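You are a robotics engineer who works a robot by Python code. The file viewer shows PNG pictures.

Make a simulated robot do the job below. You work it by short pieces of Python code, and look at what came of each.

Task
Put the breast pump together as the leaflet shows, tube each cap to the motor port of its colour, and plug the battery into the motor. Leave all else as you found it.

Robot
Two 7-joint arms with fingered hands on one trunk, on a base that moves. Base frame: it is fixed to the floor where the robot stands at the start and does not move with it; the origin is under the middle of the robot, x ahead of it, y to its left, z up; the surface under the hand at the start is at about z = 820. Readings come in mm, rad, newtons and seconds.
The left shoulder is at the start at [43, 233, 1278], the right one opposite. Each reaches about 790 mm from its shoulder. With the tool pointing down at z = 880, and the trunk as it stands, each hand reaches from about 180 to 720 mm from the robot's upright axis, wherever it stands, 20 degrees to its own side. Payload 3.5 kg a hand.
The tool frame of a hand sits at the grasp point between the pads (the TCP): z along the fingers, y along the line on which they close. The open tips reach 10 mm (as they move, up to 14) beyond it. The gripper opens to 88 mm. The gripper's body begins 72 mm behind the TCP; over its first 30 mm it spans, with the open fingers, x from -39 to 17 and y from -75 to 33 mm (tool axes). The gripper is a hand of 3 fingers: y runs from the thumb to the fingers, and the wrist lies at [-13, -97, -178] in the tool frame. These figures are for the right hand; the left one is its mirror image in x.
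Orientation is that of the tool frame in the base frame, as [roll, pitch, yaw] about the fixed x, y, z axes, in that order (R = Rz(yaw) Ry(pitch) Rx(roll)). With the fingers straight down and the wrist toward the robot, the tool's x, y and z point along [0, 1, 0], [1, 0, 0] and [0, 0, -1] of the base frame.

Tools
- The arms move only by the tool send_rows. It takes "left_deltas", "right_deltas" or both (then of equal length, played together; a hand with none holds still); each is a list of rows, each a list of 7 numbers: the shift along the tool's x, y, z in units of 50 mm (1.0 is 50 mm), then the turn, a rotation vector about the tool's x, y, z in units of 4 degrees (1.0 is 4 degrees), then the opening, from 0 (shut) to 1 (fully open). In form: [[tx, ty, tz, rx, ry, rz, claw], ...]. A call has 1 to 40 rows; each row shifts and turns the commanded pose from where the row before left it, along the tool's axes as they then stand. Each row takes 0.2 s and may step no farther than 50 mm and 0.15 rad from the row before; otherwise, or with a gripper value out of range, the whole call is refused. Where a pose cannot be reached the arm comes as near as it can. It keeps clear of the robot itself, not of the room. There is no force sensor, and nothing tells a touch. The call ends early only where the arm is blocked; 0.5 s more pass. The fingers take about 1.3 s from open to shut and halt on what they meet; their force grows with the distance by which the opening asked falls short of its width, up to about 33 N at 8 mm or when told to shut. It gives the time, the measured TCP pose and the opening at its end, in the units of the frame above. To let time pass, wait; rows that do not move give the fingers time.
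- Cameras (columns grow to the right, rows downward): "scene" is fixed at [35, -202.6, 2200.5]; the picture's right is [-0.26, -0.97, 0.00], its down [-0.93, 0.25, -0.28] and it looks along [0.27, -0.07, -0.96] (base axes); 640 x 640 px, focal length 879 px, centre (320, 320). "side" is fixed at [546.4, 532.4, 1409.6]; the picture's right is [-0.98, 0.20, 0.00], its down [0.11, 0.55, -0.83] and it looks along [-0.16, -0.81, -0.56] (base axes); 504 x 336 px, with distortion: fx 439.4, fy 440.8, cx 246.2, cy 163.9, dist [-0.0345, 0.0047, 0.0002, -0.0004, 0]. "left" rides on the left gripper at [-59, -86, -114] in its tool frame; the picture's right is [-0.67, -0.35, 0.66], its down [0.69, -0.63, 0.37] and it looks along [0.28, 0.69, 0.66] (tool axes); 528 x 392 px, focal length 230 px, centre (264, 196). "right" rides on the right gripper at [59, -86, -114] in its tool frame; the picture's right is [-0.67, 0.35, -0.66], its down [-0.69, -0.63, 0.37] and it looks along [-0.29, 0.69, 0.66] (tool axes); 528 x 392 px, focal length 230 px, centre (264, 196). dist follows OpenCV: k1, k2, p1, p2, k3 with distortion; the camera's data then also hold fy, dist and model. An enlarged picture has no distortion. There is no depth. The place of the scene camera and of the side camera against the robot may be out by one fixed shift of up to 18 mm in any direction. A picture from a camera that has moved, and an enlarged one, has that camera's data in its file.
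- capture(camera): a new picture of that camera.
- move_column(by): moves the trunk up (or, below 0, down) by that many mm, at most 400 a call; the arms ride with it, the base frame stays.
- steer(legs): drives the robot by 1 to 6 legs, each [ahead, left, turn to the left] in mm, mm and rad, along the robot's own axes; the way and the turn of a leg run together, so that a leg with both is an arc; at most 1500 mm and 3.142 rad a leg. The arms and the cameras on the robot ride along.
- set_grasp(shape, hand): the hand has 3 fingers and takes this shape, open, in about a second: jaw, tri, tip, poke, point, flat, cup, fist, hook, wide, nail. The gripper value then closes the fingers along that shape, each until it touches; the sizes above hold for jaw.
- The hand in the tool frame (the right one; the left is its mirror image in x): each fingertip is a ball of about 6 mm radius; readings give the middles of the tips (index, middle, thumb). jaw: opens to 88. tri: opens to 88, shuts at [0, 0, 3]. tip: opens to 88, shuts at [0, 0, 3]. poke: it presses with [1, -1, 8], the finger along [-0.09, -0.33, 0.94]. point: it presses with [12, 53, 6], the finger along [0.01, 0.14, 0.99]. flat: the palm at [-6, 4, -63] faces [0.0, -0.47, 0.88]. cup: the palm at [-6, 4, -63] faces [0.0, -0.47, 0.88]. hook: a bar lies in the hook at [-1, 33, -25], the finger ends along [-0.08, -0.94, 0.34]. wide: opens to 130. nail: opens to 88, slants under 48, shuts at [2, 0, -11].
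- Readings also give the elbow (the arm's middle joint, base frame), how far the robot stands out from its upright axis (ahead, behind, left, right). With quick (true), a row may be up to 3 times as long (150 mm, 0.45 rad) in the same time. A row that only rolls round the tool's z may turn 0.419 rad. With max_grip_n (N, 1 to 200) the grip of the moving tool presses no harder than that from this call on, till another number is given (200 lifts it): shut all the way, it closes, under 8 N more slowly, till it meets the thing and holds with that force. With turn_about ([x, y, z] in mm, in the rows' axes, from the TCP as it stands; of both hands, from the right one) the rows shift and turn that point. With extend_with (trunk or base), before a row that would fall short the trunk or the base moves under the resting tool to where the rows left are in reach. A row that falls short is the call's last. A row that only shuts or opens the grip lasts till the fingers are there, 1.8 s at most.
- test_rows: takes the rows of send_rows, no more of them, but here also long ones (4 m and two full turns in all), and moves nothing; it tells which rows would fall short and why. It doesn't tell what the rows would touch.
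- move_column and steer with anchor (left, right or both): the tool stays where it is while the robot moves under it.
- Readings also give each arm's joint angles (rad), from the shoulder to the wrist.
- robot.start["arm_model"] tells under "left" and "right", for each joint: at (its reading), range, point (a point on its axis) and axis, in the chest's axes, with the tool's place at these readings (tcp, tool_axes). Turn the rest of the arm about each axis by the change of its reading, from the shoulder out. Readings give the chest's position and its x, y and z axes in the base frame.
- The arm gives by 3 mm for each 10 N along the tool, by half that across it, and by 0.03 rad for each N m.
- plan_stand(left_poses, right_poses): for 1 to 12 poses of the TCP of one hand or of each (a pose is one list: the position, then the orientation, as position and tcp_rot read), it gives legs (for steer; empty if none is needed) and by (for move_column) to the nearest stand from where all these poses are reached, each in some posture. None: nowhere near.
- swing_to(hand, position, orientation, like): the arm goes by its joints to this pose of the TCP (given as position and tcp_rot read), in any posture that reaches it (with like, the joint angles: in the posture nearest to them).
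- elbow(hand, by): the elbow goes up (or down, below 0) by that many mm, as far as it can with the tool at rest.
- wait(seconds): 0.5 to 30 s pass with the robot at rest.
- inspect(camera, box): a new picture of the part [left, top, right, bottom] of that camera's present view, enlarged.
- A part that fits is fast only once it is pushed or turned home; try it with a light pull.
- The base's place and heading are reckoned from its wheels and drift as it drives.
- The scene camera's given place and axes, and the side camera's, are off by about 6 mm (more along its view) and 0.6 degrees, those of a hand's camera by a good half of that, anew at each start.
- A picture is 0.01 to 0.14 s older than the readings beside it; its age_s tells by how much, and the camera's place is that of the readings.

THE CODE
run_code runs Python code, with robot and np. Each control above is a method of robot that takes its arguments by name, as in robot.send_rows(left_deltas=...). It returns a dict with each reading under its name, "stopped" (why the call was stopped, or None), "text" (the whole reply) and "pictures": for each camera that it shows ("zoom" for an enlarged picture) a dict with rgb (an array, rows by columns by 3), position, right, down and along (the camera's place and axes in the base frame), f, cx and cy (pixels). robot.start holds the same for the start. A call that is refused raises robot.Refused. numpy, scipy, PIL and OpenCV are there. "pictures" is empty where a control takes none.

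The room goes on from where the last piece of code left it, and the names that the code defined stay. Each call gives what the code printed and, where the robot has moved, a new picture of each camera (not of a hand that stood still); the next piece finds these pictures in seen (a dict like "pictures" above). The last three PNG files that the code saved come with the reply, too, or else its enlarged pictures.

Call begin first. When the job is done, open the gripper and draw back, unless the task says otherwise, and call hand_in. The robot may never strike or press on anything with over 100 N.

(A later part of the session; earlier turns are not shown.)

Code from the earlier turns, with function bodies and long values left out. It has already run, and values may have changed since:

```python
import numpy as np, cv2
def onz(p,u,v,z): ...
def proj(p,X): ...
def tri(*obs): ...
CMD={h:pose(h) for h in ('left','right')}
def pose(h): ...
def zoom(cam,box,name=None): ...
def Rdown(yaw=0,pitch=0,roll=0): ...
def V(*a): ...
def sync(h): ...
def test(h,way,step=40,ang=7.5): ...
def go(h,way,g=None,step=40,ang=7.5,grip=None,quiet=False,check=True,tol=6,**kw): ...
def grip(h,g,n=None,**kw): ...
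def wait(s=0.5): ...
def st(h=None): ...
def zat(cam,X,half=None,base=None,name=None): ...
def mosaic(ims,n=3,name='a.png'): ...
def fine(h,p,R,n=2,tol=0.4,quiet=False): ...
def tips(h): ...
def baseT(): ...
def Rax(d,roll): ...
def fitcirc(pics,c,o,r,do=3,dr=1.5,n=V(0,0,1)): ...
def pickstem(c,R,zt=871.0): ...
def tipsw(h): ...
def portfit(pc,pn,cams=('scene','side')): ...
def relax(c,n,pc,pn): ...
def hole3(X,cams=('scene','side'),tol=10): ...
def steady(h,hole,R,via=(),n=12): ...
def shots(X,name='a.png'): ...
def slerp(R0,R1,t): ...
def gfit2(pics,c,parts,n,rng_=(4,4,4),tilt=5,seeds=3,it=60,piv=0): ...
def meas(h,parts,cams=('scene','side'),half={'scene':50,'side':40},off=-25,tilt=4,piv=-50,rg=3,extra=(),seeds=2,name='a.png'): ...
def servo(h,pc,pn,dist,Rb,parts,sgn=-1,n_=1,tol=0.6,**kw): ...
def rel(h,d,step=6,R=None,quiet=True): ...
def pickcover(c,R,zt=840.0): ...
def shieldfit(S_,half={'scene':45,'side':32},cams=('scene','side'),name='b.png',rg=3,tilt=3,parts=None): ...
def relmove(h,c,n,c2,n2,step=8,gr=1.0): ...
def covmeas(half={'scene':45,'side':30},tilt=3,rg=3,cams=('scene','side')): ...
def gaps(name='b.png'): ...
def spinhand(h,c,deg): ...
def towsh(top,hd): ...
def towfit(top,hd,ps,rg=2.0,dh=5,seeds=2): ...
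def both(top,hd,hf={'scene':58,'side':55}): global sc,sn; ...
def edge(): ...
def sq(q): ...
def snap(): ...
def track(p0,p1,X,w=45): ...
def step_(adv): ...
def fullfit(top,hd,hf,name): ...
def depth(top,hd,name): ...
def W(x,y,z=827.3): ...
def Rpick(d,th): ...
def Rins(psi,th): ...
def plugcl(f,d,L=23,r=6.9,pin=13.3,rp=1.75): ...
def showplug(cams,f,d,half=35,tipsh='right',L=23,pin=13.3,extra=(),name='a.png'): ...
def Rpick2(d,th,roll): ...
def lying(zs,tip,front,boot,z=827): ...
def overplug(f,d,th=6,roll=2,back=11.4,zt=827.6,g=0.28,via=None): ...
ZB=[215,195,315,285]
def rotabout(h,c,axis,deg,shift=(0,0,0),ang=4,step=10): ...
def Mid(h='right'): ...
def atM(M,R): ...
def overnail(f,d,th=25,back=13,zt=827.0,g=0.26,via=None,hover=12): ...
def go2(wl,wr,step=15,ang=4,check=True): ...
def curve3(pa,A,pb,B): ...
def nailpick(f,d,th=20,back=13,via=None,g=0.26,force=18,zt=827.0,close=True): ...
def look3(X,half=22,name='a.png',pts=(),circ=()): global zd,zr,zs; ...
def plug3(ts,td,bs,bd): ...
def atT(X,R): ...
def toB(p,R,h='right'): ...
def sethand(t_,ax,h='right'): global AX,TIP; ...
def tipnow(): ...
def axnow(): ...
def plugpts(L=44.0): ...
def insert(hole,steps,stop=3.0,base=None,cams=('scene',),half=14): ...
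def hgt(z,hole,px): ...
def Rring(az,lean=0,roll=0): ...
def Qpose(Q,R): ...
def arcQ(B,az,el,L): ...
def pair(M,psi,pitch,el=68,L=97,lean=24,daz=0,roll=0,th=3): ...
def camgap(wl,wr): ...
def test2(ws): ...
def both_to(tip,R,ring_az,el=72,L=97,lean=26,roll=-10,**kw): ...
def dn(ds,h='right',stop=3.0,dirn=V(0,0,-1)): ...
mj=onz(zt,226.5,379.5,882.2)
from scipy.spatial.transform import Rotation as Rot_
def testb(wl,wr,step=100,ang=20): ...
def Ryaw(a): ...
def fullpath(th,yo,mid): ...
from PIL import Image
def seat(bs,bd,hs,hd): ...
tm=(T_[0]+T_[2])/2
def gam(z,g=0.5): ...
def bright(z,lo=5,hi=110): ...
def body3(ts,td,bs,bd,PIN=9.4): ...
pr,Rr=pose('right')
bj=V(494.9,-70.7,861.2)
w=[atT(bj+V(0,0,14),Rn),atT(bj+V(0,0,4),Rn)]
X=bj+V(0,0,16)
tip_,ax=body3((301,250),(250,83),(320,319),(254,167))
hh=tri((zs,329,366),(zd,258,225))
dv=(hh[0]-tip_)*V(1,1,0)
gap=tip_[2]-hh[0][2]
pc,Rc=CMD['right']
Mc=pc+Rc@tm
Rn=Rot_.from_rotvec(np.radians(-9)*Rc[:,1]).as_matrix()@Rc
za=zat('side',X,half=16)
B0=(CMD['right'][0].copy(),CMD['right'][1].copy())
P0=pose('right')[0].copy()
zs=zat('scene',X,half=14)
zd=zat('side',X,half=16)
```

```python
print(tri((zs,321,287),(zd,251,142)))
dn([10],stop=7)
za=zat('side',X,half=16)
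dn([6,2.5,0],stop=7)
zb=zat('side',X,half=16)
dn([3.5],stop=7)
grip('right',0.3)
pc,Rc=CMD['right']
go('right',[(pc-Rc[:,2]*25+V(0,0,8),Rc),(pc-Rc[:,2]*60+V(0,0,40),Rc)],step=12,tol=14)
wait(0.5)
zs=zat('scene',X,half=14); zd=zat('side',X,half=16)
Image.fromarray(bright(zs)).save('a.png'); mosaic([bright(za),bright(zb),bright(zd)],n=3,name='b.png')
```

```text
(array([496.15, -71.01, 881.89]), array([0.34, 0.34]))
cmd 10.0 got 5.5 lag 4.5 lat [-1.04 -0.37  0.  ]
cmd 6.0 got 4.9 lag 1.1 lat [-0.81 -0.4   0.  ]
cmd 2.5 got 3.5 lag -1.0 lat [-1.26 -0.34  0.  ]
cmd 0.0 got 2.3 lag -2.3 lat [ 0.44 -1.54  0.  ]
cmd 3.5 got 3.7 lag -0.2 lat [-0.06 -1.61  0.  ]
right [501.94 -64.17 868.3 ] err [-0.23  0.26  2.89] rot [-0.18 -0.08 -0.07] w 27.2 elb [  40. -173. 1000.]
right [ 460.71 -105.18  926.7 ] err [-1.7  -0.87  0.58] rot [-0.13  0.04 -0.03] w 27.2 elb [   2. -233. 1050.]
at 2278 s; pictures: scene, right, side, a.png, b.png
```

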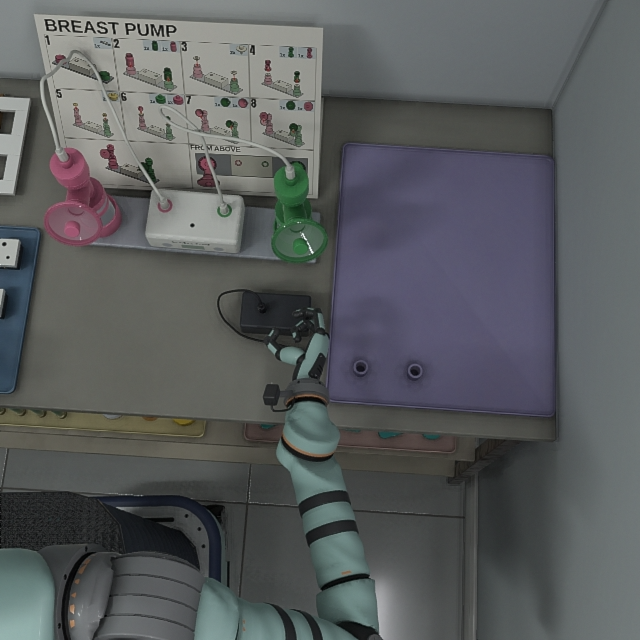

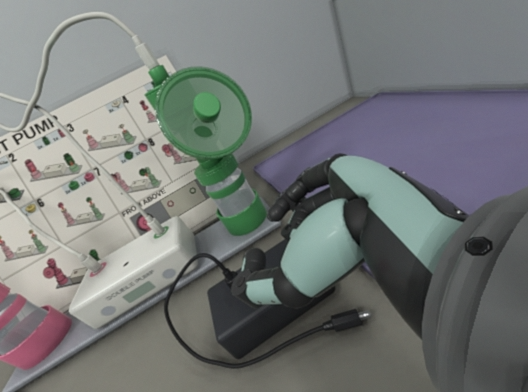

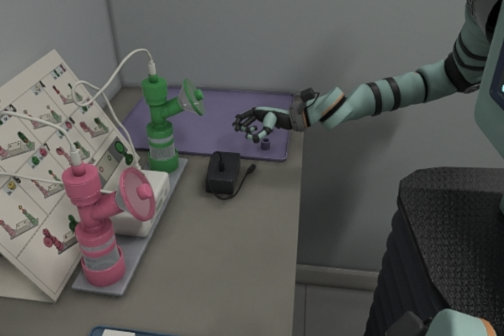

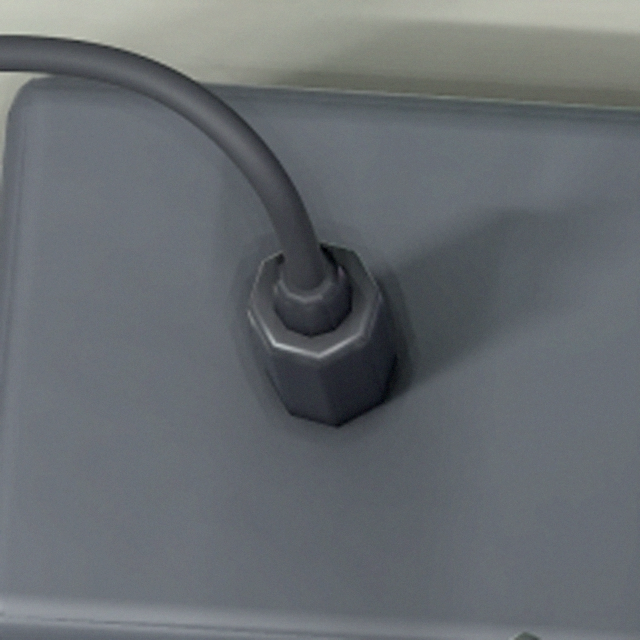

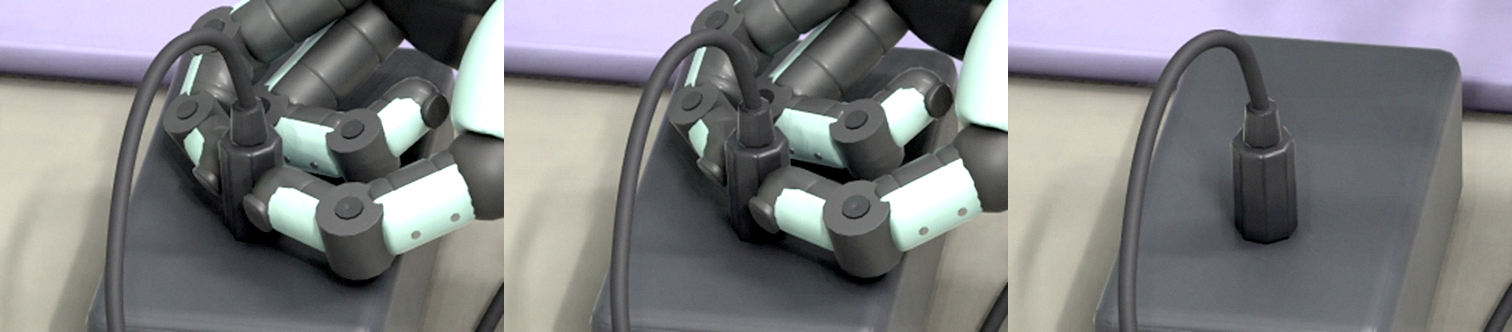

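```python
sync('right')
pc,Rc=CMD['right']
w=[(V(420,-150,960),slerp(Rc,Rdown(0),0.5)),(V(370,-220,960),Rdown(0))]
print(test('right',w,step=25,ang=6))
go('right',w,step=25,ang=6,tol=14)
r=robot.set_grasp(shape='point',hand='right'); print(r['stopped']); sync('right')
wait(0.5); st(); print(tips('right'))
zs=zat('scene',V(440,-100,827),half=70)
Image.fromarray(bright(zs,5,130)).save('a.png')
```

```text
every row is in reach
right [ 371.37 -218.23  961.8 ] err [1.37 1.77 1.8 ] rot [ 0.11 -0.03  0.37] w 27.0 elb [ 128. -285. 1382.]
None
left [330.97 558.68 999.6 ] x [-0.18  0.98  0.  ] y [0.98 0.18 0.01] z [ 0.01  0.   -1.  ] w 62.2 J [ 1.59  1.67 -2.12  2.5   0.7  -1.08  2.05] el [ 100.  742. 1348.]
right [ 371.4  -218.32  961.8 ] x [-0.  1.  0.] y [ 1.  0. -0.] z [-0.  0. -1.] w 0.0 J [-0.53  2.1  -0.31  2.13  0.04 -0.35  2.18] el [ 128. -285. 1382.]
[[ 12.5  52.7   0.5]
 [ -7.3  -6.1 -47.8]
 [ 15.2  26.1 -23.5]]
at 2283 s; pictures: scene, right, side, a.png
```

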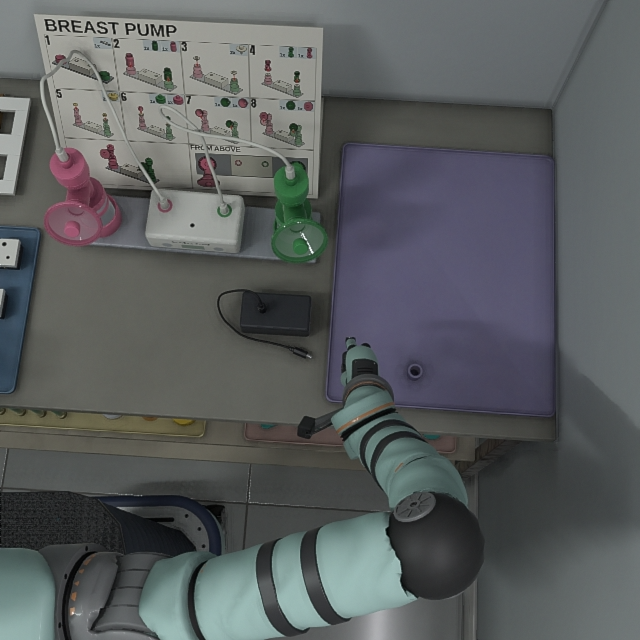

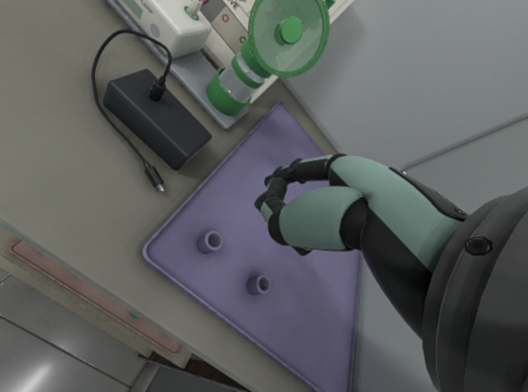

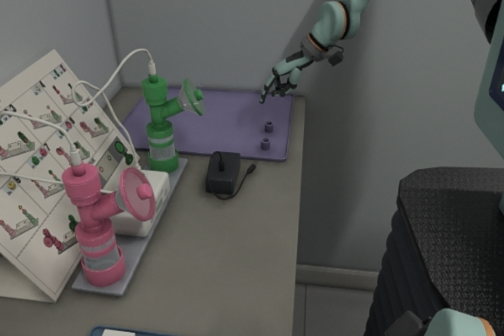

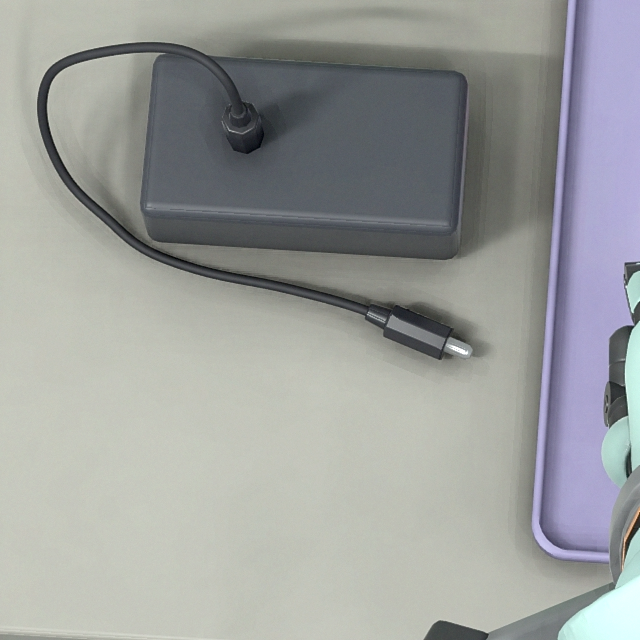

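```python
f,d=lying(zs,(472,352),(447,343),(368,312))
print(onz(zs,300,248,821),onz(zs,440,256,821))
c_=f-d*13
FT=V(12.5,52.7,0.5); Rr=Rdown(0)
A_=V(c_[0]+16.5,c_[1]-1,829.0); print(c_,A_)
def atF(X): return (X-Rr@FT,Rr)
w=[atF(A_+V(-5,0,90)),atF(A_+V(0,0,25))]
print(test('right',w+[atF(A_),atF(A_+V(-50,5,0))]))
go('right',w,step=25,tol=12)
fine('right',*atF(A_+V(0,0,25)))
zd=zat('side',A_+V(-5,0,10),half=35); print(proj(zd,A_+V(0,0,25)),proj(zd,A_))
Image.fromarray(bright(zd,5,130)).save('a.png')
```

```text
f [ 435.14 -144.43  827.  ] d [-0.3  -0.95  0.  ] len 39.08889485241301 pin 9.293777851573912
[467.35 -90.03 821.  ] [ 467.77 -139.46  821.  ]
[ 439.09 -132.04  827.  ] [ 455.59 -133.04  829.  ]
every row is in reach
right [ 402.58 -146.71  852.  ] err [-0.32 -1.16 -2.5 ] rot [ 0.06 -0.09 -0.09] w 0.0 elb [  91. -302. 1162.]
fine right [ 403.55 -144.98  854.3 ] err [ 0.66  0.56 -0.2 ] rot [ 0.06  0.55 -0.03] elb [  95. -301. 1162.]
[239.92 138.02] [240.04 181.37]
at 2287 s; pictures: scene, right, side, a.png
```

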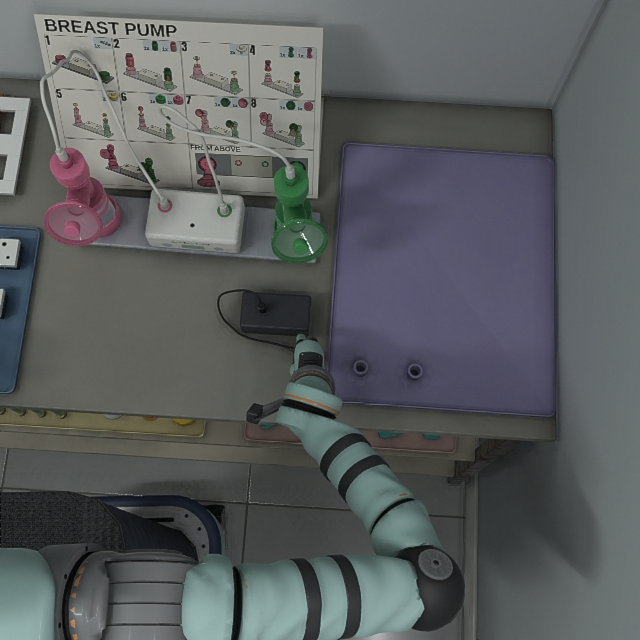

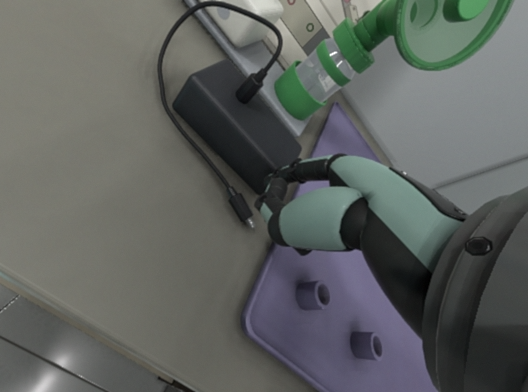

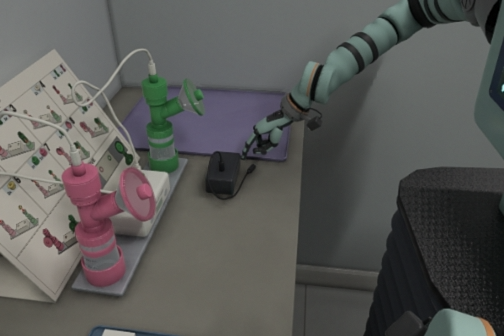

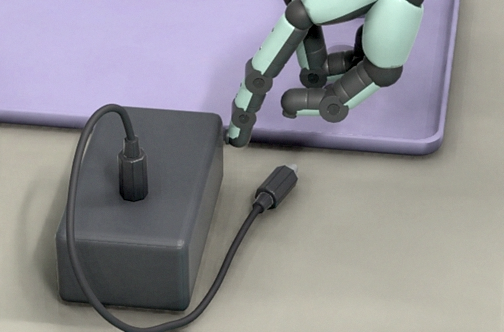

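```python
off=CMD['right'][0]-atF(A_+V(0,0,25))[0]; print(off)
def atF2(X): return (atF(X)[0]+off,CMD['right'][1])
go('right',[atF2(A_+V(-0.5,0,-0.5))],step=6,tol=12)
go('right',[atF2(A_+V(-25,5,-0.5)),atF2(A_+V(-52,16,-0.5))],step=5,tol=12)
wait(1.0)
go('right',[atF2(A_+V(-46,16,3)),atF2(A_+V(-46,16,60))],step=15,tol=12)
go('right',[(V(370,-220,960),Rdown(0))],step=30,tol=12)
r=robot.set_grasp(shape='nail',hand='right'); print(r['stopped']); sync('right')
grip('right',0.26,n=5)
zs=zat('scene',V(440,-100,827),half=70)
Image.fromarray(bright(zs,5,130)).save('a.png')
```

```text
[ 0.66  0.56 -0.2 ]
right [ 402.58 -146.71  829.8 ] err [-0.48 -1.73  1.  ] rot [-0.17  0.06  0.11] w 0.0 elb [  91. -295. 1141.]
right [ 352.3  -130.44  830.9 ] err [ 0.75 -1.46  2.1 ] rot [-0.17  0.   -0.  ] w 0.0 elb [  53. -294. 1143.]
right [ 357.37 -127.99  890.8 ] err [-0.18  0.99  1.5 ] rot [-0.17  0.   -0.  ] w 0.0 elb [  63. -311. 1190.]
right [ 369.   -219.92  962.3 ] err [-1.    0.08  2.3 ] rot [0.17 0.15 0.09] w 0.0 elb [  66. -312. 1326.]
None
right [ 370.45 -221.31  962.1 ] err [ 1.45 -1.39 -0.2 ] rot [-0.06 -0.58 -0.  ] w 22.9 elb [  64. -313. 1322.]
at 2298 s; pictures: scene, right, side, a.png
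```

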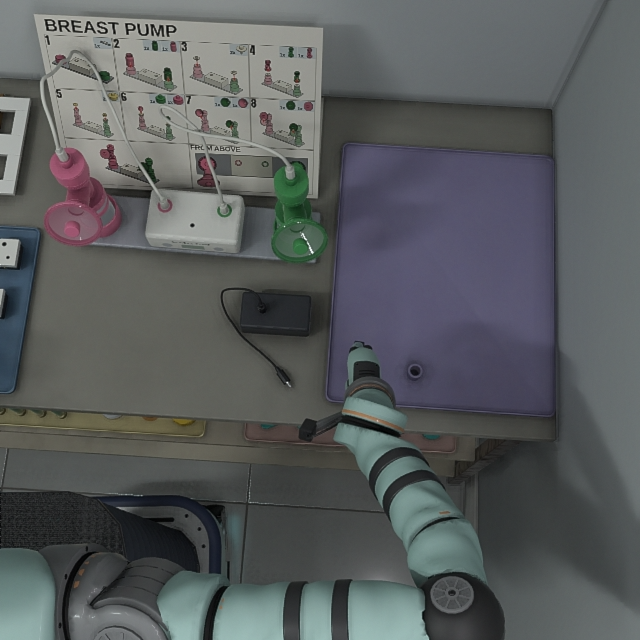

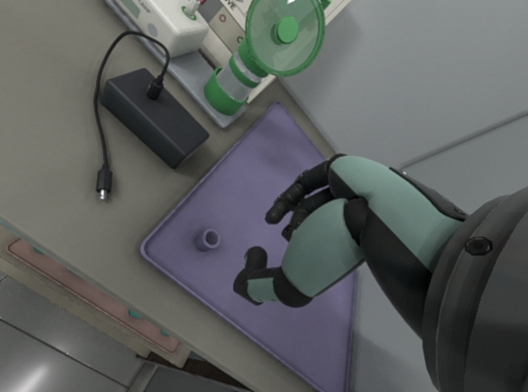

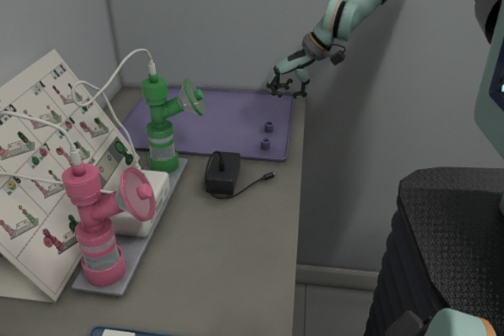

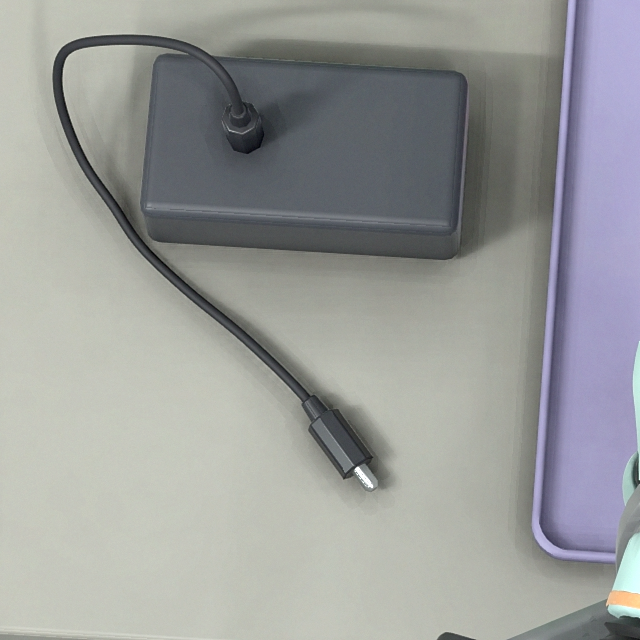

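```python
f,d=lying(zs,(373,490),(356,467),(311,400))
Rp=Rpick(d,18); M=f-d*14
def pathM(psi,th,psi0=50):
    Rb=Rins(psi0,th); Re=Rins(psi,th)
    return [(V(390,-130,930),slerp(Rdown(0),Rp,0.6)),(M+V(0,0,-12),Rp),(V(400,-95,870),slerp(Rp,Rb,0.35)),(V(405,-70,930),Rb),(V(415,20,950),Rb),(V(460,100,950),Rb),(V(550,85,930),slerp(Rb,Re,0.6)),(mj+V(0,0,35)-Re@tm,Re),(mj+V(0,0,12)-Re@tm,Re)]
for psi in (22,28,34):
    for th in (12,20):
        print(psi,th,test('right',pathM(psi,th),step=45,ang=10)[:230])
print(baseT() if callable(baseT) else baseT)
```

```text
f [ 389.02 -116.43  827.  ] d [-0.78 -0.62  0.  ] len 38.58735669863147 pin 10.0393691861779
22 12 every row is in reach
22 20 every row is in reach
28 12 every row is in reach
28 20 every row is in reach
34 12 every row is in reach
34 20 every row is in reach
(array([ 15.1 , 217.36,   0.  ]), np.float64(4.771610035672046))
at 2298 s; pictures: scene, side
```

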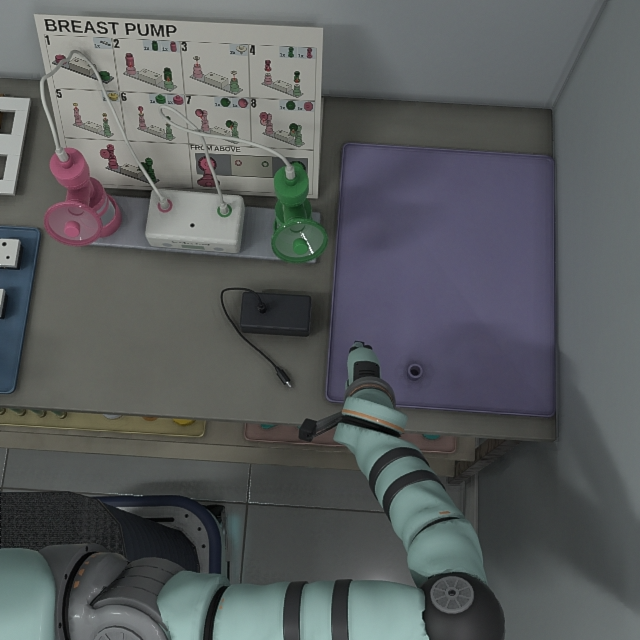

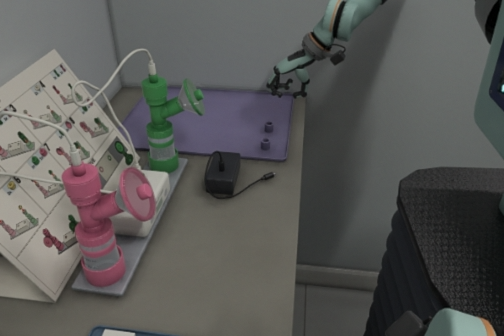

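```python
go('right',[(V(390,-130,930),slerp(Rdown(0),Rp,0.6))],step=25,ang=6,g=0.26,tol=12)
nailpick(f,d,th=18,back=14,via=[],force=17)
T_=tips('right'); tm=(T_[0]+T_[2])/2
st()
```

```text
right [ 391.37 -131.06  930.1 ] err [ 1.37 -1.06  0.1 ] rot [-0.17 -0.34  0.12] w 23.1 elb [ 137. -284. 1139.]
fine right [ 396.24 -112.23  829.  ] err [-0.23 -0.41 -0.16] rot [-0.01 -0.31  0.19] elb [ 166. -210. 1051.]
meas [ 396.6  -111.47  818.6 ] lag -0.4 side [0.36 0.77 0.  ] rot [0. 0. 0.] w 23.1 tipz [-10.9 -39.8 -11.6]
meas [ 394.52 -111.89  817.1 ] lag -0.4 side [-1.72  0.34  0.  ] rot [0. 0. 0.] w 23.1 tipz [-10.9 -39.8 -11.6]
meas [ 395.88 -111.51  816.5 ] lag 0.2 side [-0.36  0.72  0.  ] rot [ 0.08 -0.01 -0.02] w 23.4 tipz [-10.9 -39.8 -11.6]
meas [ 397.32 -111.1   816.6 ] lag 1.5 side [1.08 1.13 0.  ] rot [-0.04  0.04  0.  ] w 23.7 tipz [-10.9 -39.8 -11.6]
meas [ 397.38 -110.98  816.6 ] lag 2.7 side [1.14 1.26 0.  ] rot [-0.06 -0.27 -0.05] w 23.1 tipz [-10.9 -39.8 -11.6]
tips [array([ 412. , -120.7,  826.8]), array([ 398.7, -105.2,  857.3]), array([388.8, -93. , 827.6])] M err [ 0.9  1.3 -0.3]
right [ 396.92 -111.46  816.8 ] err [0.68 0.77 1.5 ] rot [ 0.   -0.   -0.06] w 11.7 elb [ 170. -208. 1050.]
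9.2 [  2.5   8.6 -10.9  -7.7  -3.7 -47.2   1.9 -13.3 -11.6]
right [ 395.13 -112.1   823.3 ] err [-1.11  0.14 -1.  ] rot [ 0.11 -0.06  0.1 ] w 9.1 elb [ 169. -209. 1053.]
12 8.9 [  2.5   8.6 -10.9  -7.7  -3.3 -48.3   2.4 -12.  -11.9]
right [ 395.   -112.04  823.3 ] err [-1.24  0.2  -1.  ] rot [ 0.11 -0.06  0.1 ] w 8.8 elb [ 169. -209. 1053.]
17 8.4 [  2.5   8.6 -10.9  -7.9  -2.4 -49.1   2.4 -12.  -11.9]
left [331.33 559.45 998.5 ] x [-0.17  0.98  0.  ] y [0.98 0.17 0.  ] z [ 0.  0. -1.] w 62.2 J [ 1.59  1.67 -2.12  2.51  0.7  -1.09  2.04] el [  95.  747. 1344.]
right [ 395.   -112.04  823.3 ] x [ 0.75  0.59 -0.3 ] y [ 0.62 -0.78  0.  ] z [-0.24 -0.19 -0.95] w 8.4 J [ 0.28  0.81 -0.72  1.84  1.01 -2.32  2.46] el [ 169. -209. 1053.]
at 2311 s; pictures: scene, right, side, b.png
```

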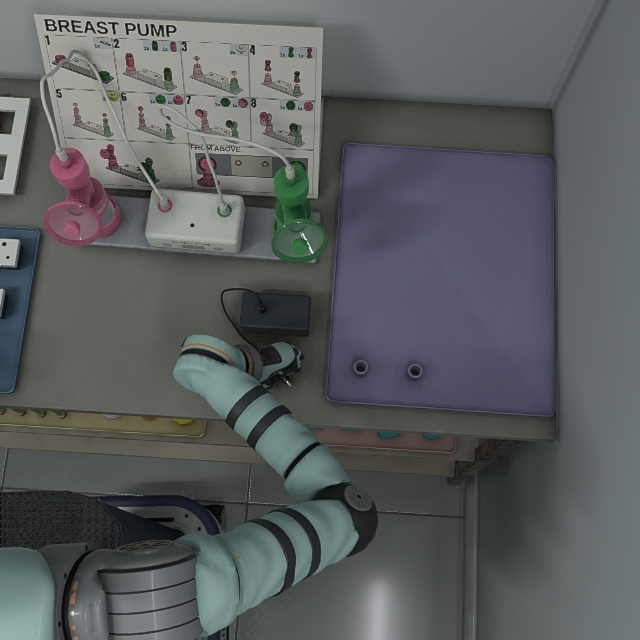

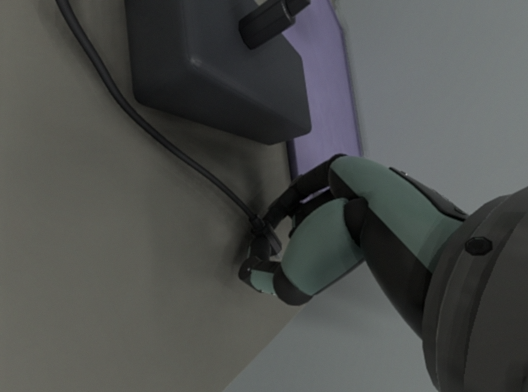

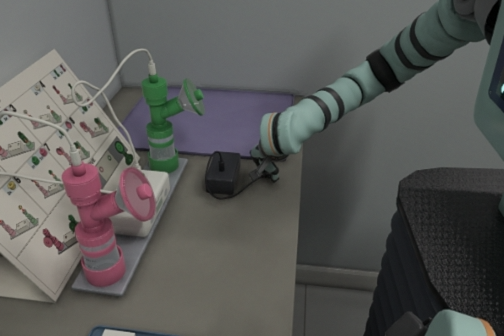

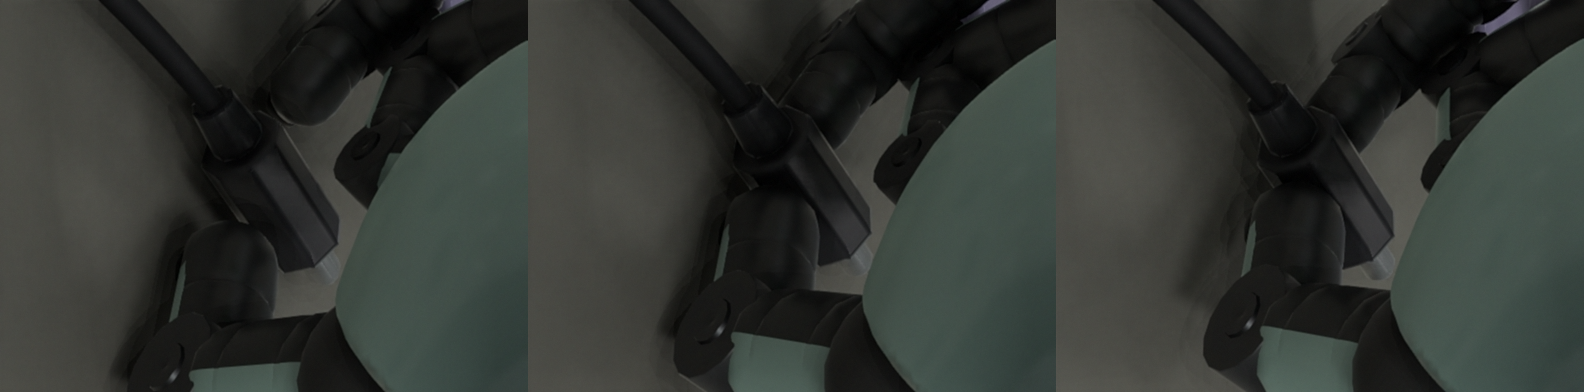

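```python
sync('right')
p0,Ra=CMD['right']; M0=p0+Ra@tm
Rb=Rins(48,16)
Ms=[V(402,-100,855),V(405,-90,890),V(410,-70,930),V(415,-40,960),V(420,10,970),V(430,55,965)]
way=[atM(M_,slerp(Ra,Rb,s)) for M_,s in zip(Ms,(0.12,0.35,0.6,0.85,1.0,1.0))]
print(test('right',way,step=12,ang=4)[:200])
go('right',way,step=10,ang=3.5,tol=12)
z1=zoom('right',ZB)
st(); print(tips('right'))
zs=zat('scene',V(470,0,900),half=90); zd=zat('side',V(470,0,910),half=90)
Image.fromarray(bright(zs,5,150)).save('a.png'); mosaic([bright(zd,5,150),bright(z1,5,150)],n=2,name='b.png')
```

```text
every row is in reach
right [440.08  61.46 957.9 ] err [ 1.94 -0.05 -1.6 ] rot [-0.34  0.27 -0.06] w 8.0 elb [   7. -156.  993.]
left [331.01 559.76 998.4 ] x [-0.18  0.98  0.  ] y [0.98 0.18 0.01] z [ 0.01  0.   -1.  ] w 62.2 J [ 1.59  1.67 -2.12  2.5   0.7  -1.08  2.04] el [ 100.  744. 1345.]
right [440.08  61.46 957.9 ] x [0.19 0.21 0.96] y [ 0.74 -0.67  0.  ] z [ 0.64  0.71 -0.28] w 8.0 J [-0.24  0.5  -0.39  2.16 -0.4  -0.62  2.48] el [   7. -156.  993.]
[[  2.5   8.6 -10.9]
 [ -7.9  -2.4 -49.1]
 [  3.  -11.8 -11.5]]
at 2319 s; pictures: scene, right, side, a.png, b.png
```

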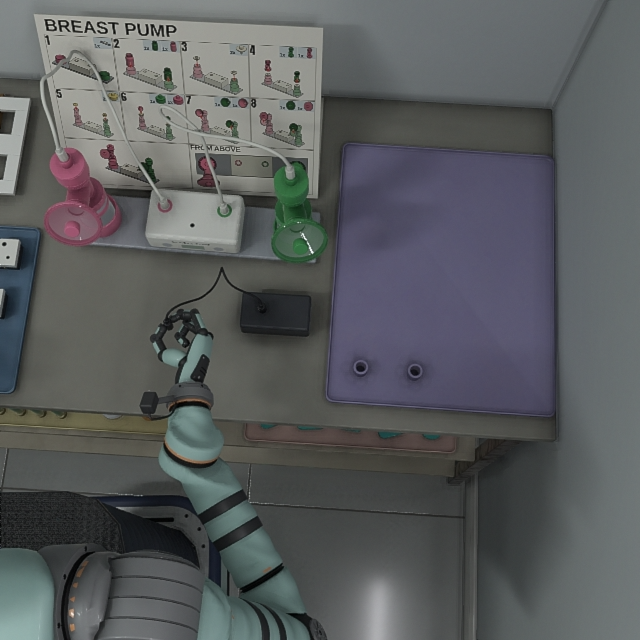

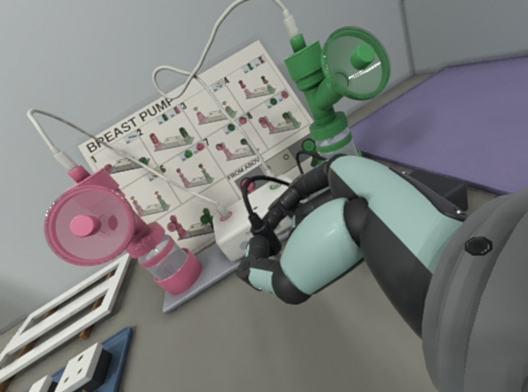

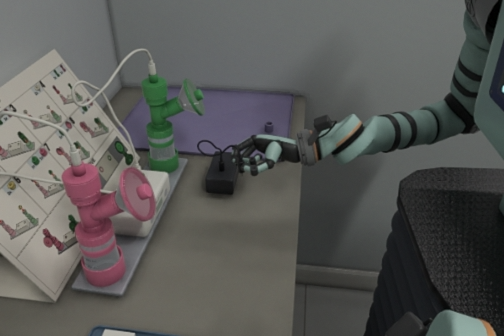

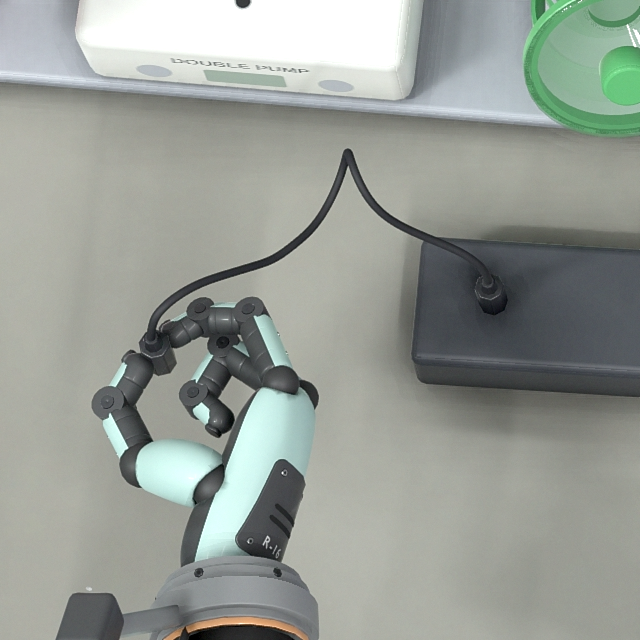

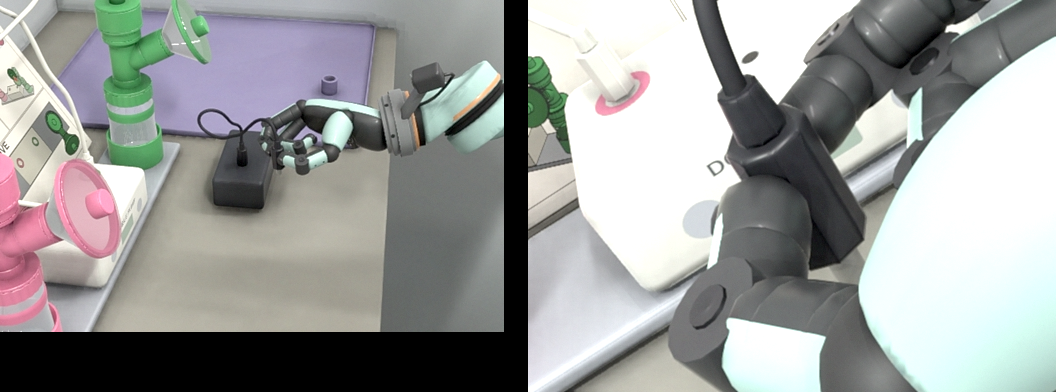

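```python
pc,Rc=CMD['right']
for psi in (26,30,34):
    Re=Rins(psi,16)
    way=[atM(V(490,85,955),Rc),atM(V(560,78,940),slerp(Rc,Re,0.6)),atM(mj+V(0,0,42),Re)]
    t=test('right',way+[atM(mj+V(0,0,10),Re)],step=10,ang=3.5); print(psi,t[:200])
    if t.startswith('every'): break
assert t.startswith('every')
go('right',way,step=10,ang=3.5,tol=12)
z1=zoom('right',ZB)
st(); print(tips('right'))
X=mj+V(0,0,30)
zs=zat('scene',X,half=22); zd=zat('side',X,half=22)
Image.fromarray(bright(zs,5,170)).save('a.png'); mosaic([bright(zd,5,150),bright(z1,5,150)],n=2,name='b.png')
```

```text
26 every row is in reach
right [634.99  54.9  917.9 ] err [ 3.38  0.54 -0.8 ] rot [-0.18  0.39 -0.34] w 8.8 elb [161. -29. 975.]
left [332.48 560.7  998.1 ] x [-0.17  0.98  0.  ] y [0.98 0.17 0.  ] z [ 0.  0. -1.] w 62.2 J [ 1.59  1.67 -2.12  2.5   0.7  -1.09  2.05] el [ 100.  744. 1345.]
right [634.99  54.9  917.9 ] x [0.26 0.12 0.96] y [ 0.43 -0.9  -0.  ] z [ 0.86  0.42 -0.28] w 8.8 J [ 0.29  0.1  -0.19  1.4  -0.78 -0.72  2.75] el [161. -29. 975.]
[[  2.5   8.6 -10.9]
 [ -7.9  -2.4 -49.1]
 [  2.1 -12.1 -11.6]]
at 2324 s; pictures: scene, right, side, a.png, b.png
```

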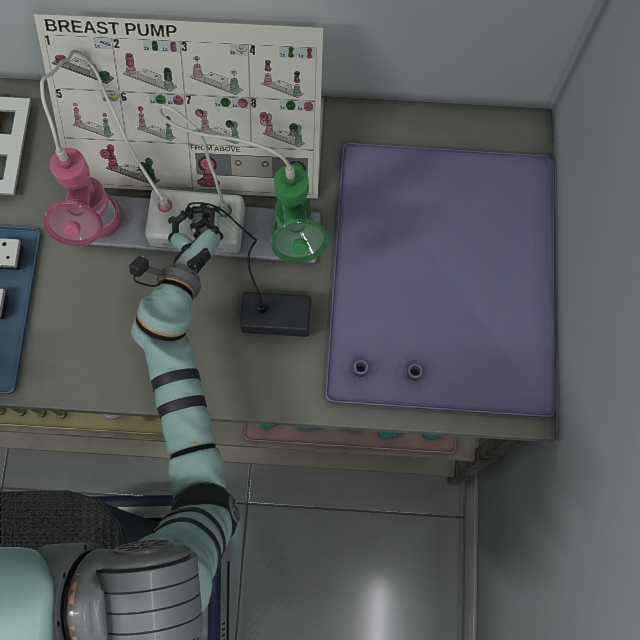

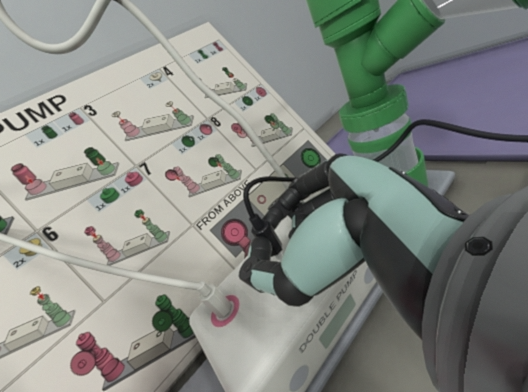

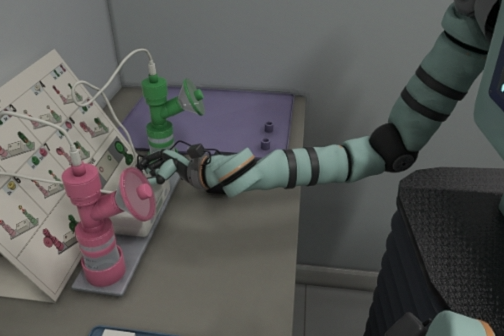

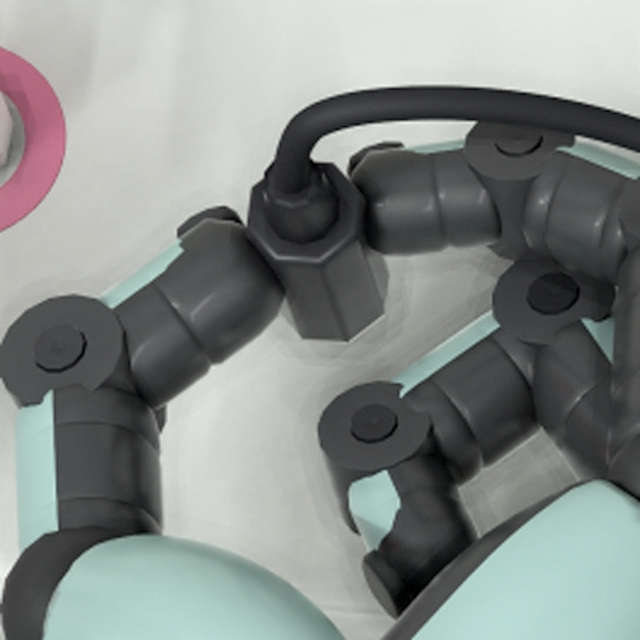

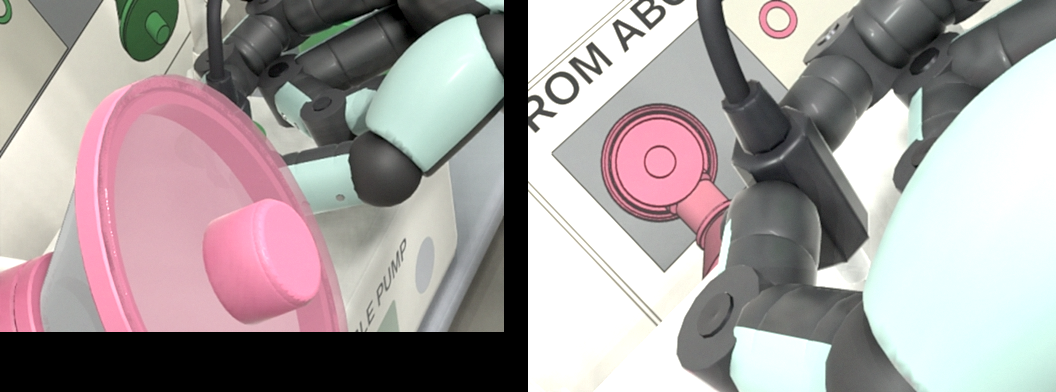

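```python
def onray(z,px,P,L,z0):
    zz=np.arange(z0-8,z0+8,0.05); E=[onz(z,px[0],px[1],h_) for h_ in zz]
    i=int(np.argmin([abs(np.linalg.norm(e-P)-L) for e in E])); return E[i]
bt=tri((zs,291,181),(zd,217,79)); print(bt, tri((zs,291,181),(z1,210,94)))
tp=onray(zs,(307,213),bt[0],8.0,bt[0][2]-8.5)
bo=onray(zs,(331,294),tp,21.2,tp[2]-21.2)
ax=(bo-tp)/np.linalg.norm(bo-tp); print(tp,bo,ax,np.degrees(np.arccos(-ax[2])))
print(tri((zs,307,213),(z1,242,140)),tri((zs,331,294),(z1,307,235)))
pr,Rr=pose('right'); at=Rr.T@ax; print(at,np.degrees(np.arctan2(at[2],-at[0])),Rr.T@(bo+ax*9.4-pr))
print(proj(zs,mj), mj, proj(z1,bo+ax*6.7))
```

```text
(array([626.53,  50.98, 937.69]), array([0.02, 0.02])) (array([626.91,  51.37, 937.33]), array([0.38, 0.38]))
[626.36  50.4  929.69] [626.1   50.79 908.49] [-0.01  0.02 -1.  ] 1.274014103214327
(array([627.46,  51.05, 927.59]), array([0.31, 0.31])) (array([626.83,  51.18, 906.97]), array([0.13, 0.13]))
[-0.96 -0.02  0.28] 16.24380574925109 [-20.82  -0.35  -4.1 ]
[354.75 426.09] [621.63  51.38 882.2 ] [326.61 257.19]
at 2324 s; pictures: none, as the robot has not moved
```

```python
sethand(bo+ax*9.4,ax)
sync('right'); pc,Rc=CMD['right']
mj=V(621.3,51.3,882.2)
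w=[atT(mj+V(0,0,12),Rc),atT(mj+V(0,0,5),Rc)]
go('right',w,step=5,tol=12)
print(tipnow(),axnow())
X=mj+V(0,0,16)
zs=zat('scene',X,half=14); zd=zat('side',X,half=22); z1=zoom('right',ZB)
Image.fromarray(bright(zs,5,170)).save('a.png'); mosaic([bright(zd,5,150),bright(z1,5,170)],n=2,name='b.png')
```

```text
right [626.78  54.41 905.9 ] err [-0.31 -0.31 -0.86] rot [0. 0. 0.] w 8.8 elb [156. -24. 969.]
[621.3  51.3 887.2] [-0.02  0.02 -1.  ]
at 2325 s; pictures: scene, right, side, a.png, b.png
```

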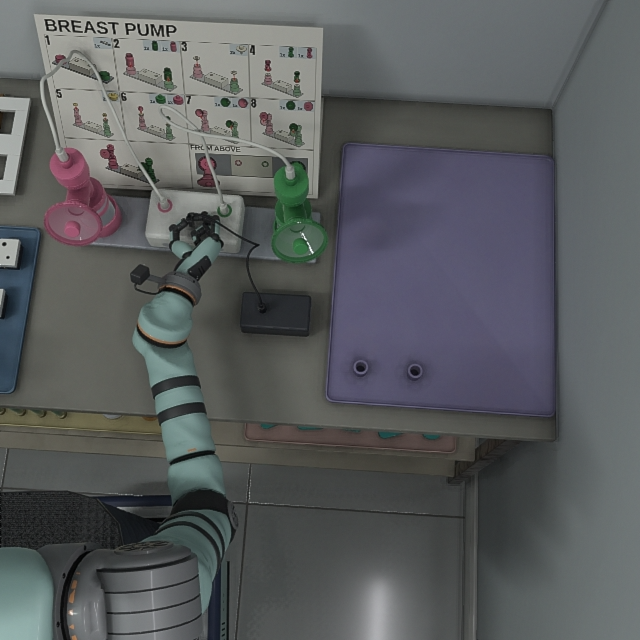

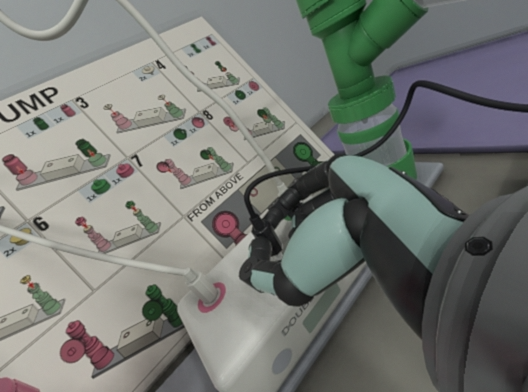

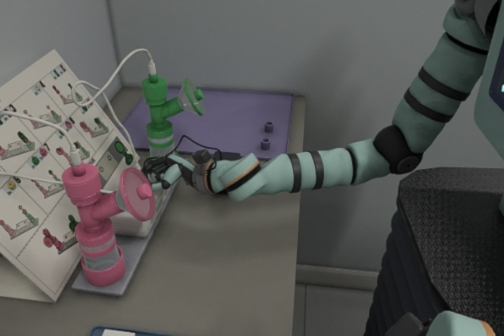

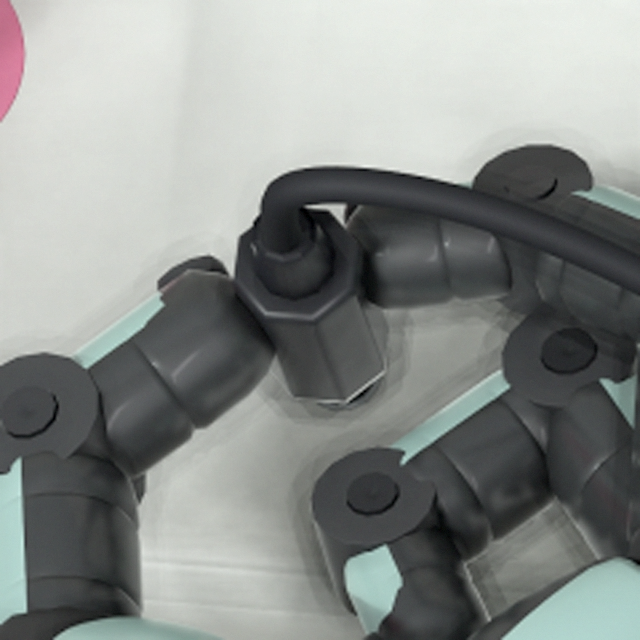

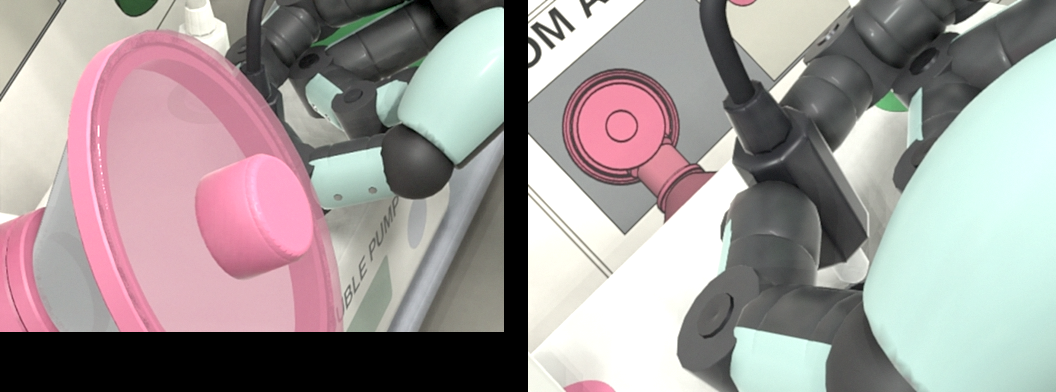

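```python
bt=tri((zs,283,233),(zd,255,66)); print(bt)
tp=onray(zs,(298,265),bt[0],8.0,bt[0][2]-8.5)
bo=onray(zs,(326,349),tp,21.2,tp[2]-21.2)
ax=(bo-tp)/np.linalg.norm(bo-tp); tip_=bo+ax*9.4
print(tp,bo,ax,tip_)
print(proj(zs,mj),onz(zs,345,373,882.2))
z2=zat('scene',X,half=14)
a=np.asarray(z2['rgb'])[320:440,270:420]
Image.fromarray(bright(a,5,170)).resize((750,600),Image.BICUBIC).save('a.png')
```

```text
(array([616.68,  50.12, 928.63]), array([0.24, 0.24]))
[617.01  49.86 920.63] [617.06  50.1  899.43] [ 0.    0.01 -1.  ] [617.09  50.21 890.03]
[342.7  375.81] [621.62  51.1  882.2 ]
at 2325 s; pictures: a.png
```

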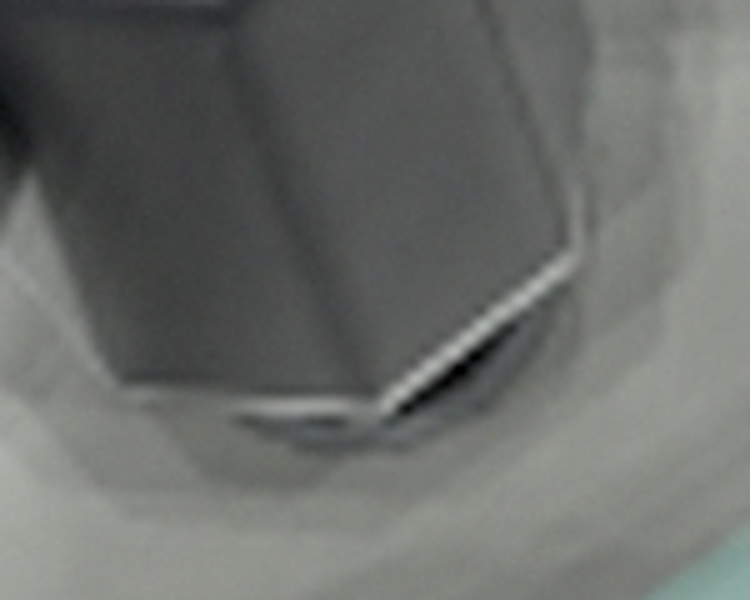

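```python
mj=V(621.45,51.25,882.2)
pc,Rc=CMD['right']
dv=mj+V(0,0,4)-tip_; print(dv)
go('right',[(pc+dv,Rc)],step=3,tol=12)
zs=zat('scene',X,half=14); zd=zat('side',X,half=22); z1=zoom('right',ZB)
Image.fromarray(bright(zs,5,170)).save('a.png'); mosaic([bright(zd,5,150),bright(z1,5,170)],n=2,name='b.png')
```

```text
[ 4.36  1.04 -3.83]
right [629.97  54.7  903.8 ] err [-1.48 -1.07  0.86] rot [-0.    0.    0.11] w 8.8 elb [160. -22. 972.]
at 2326 s; pictures: scene, right, side, a.png, b.png
```

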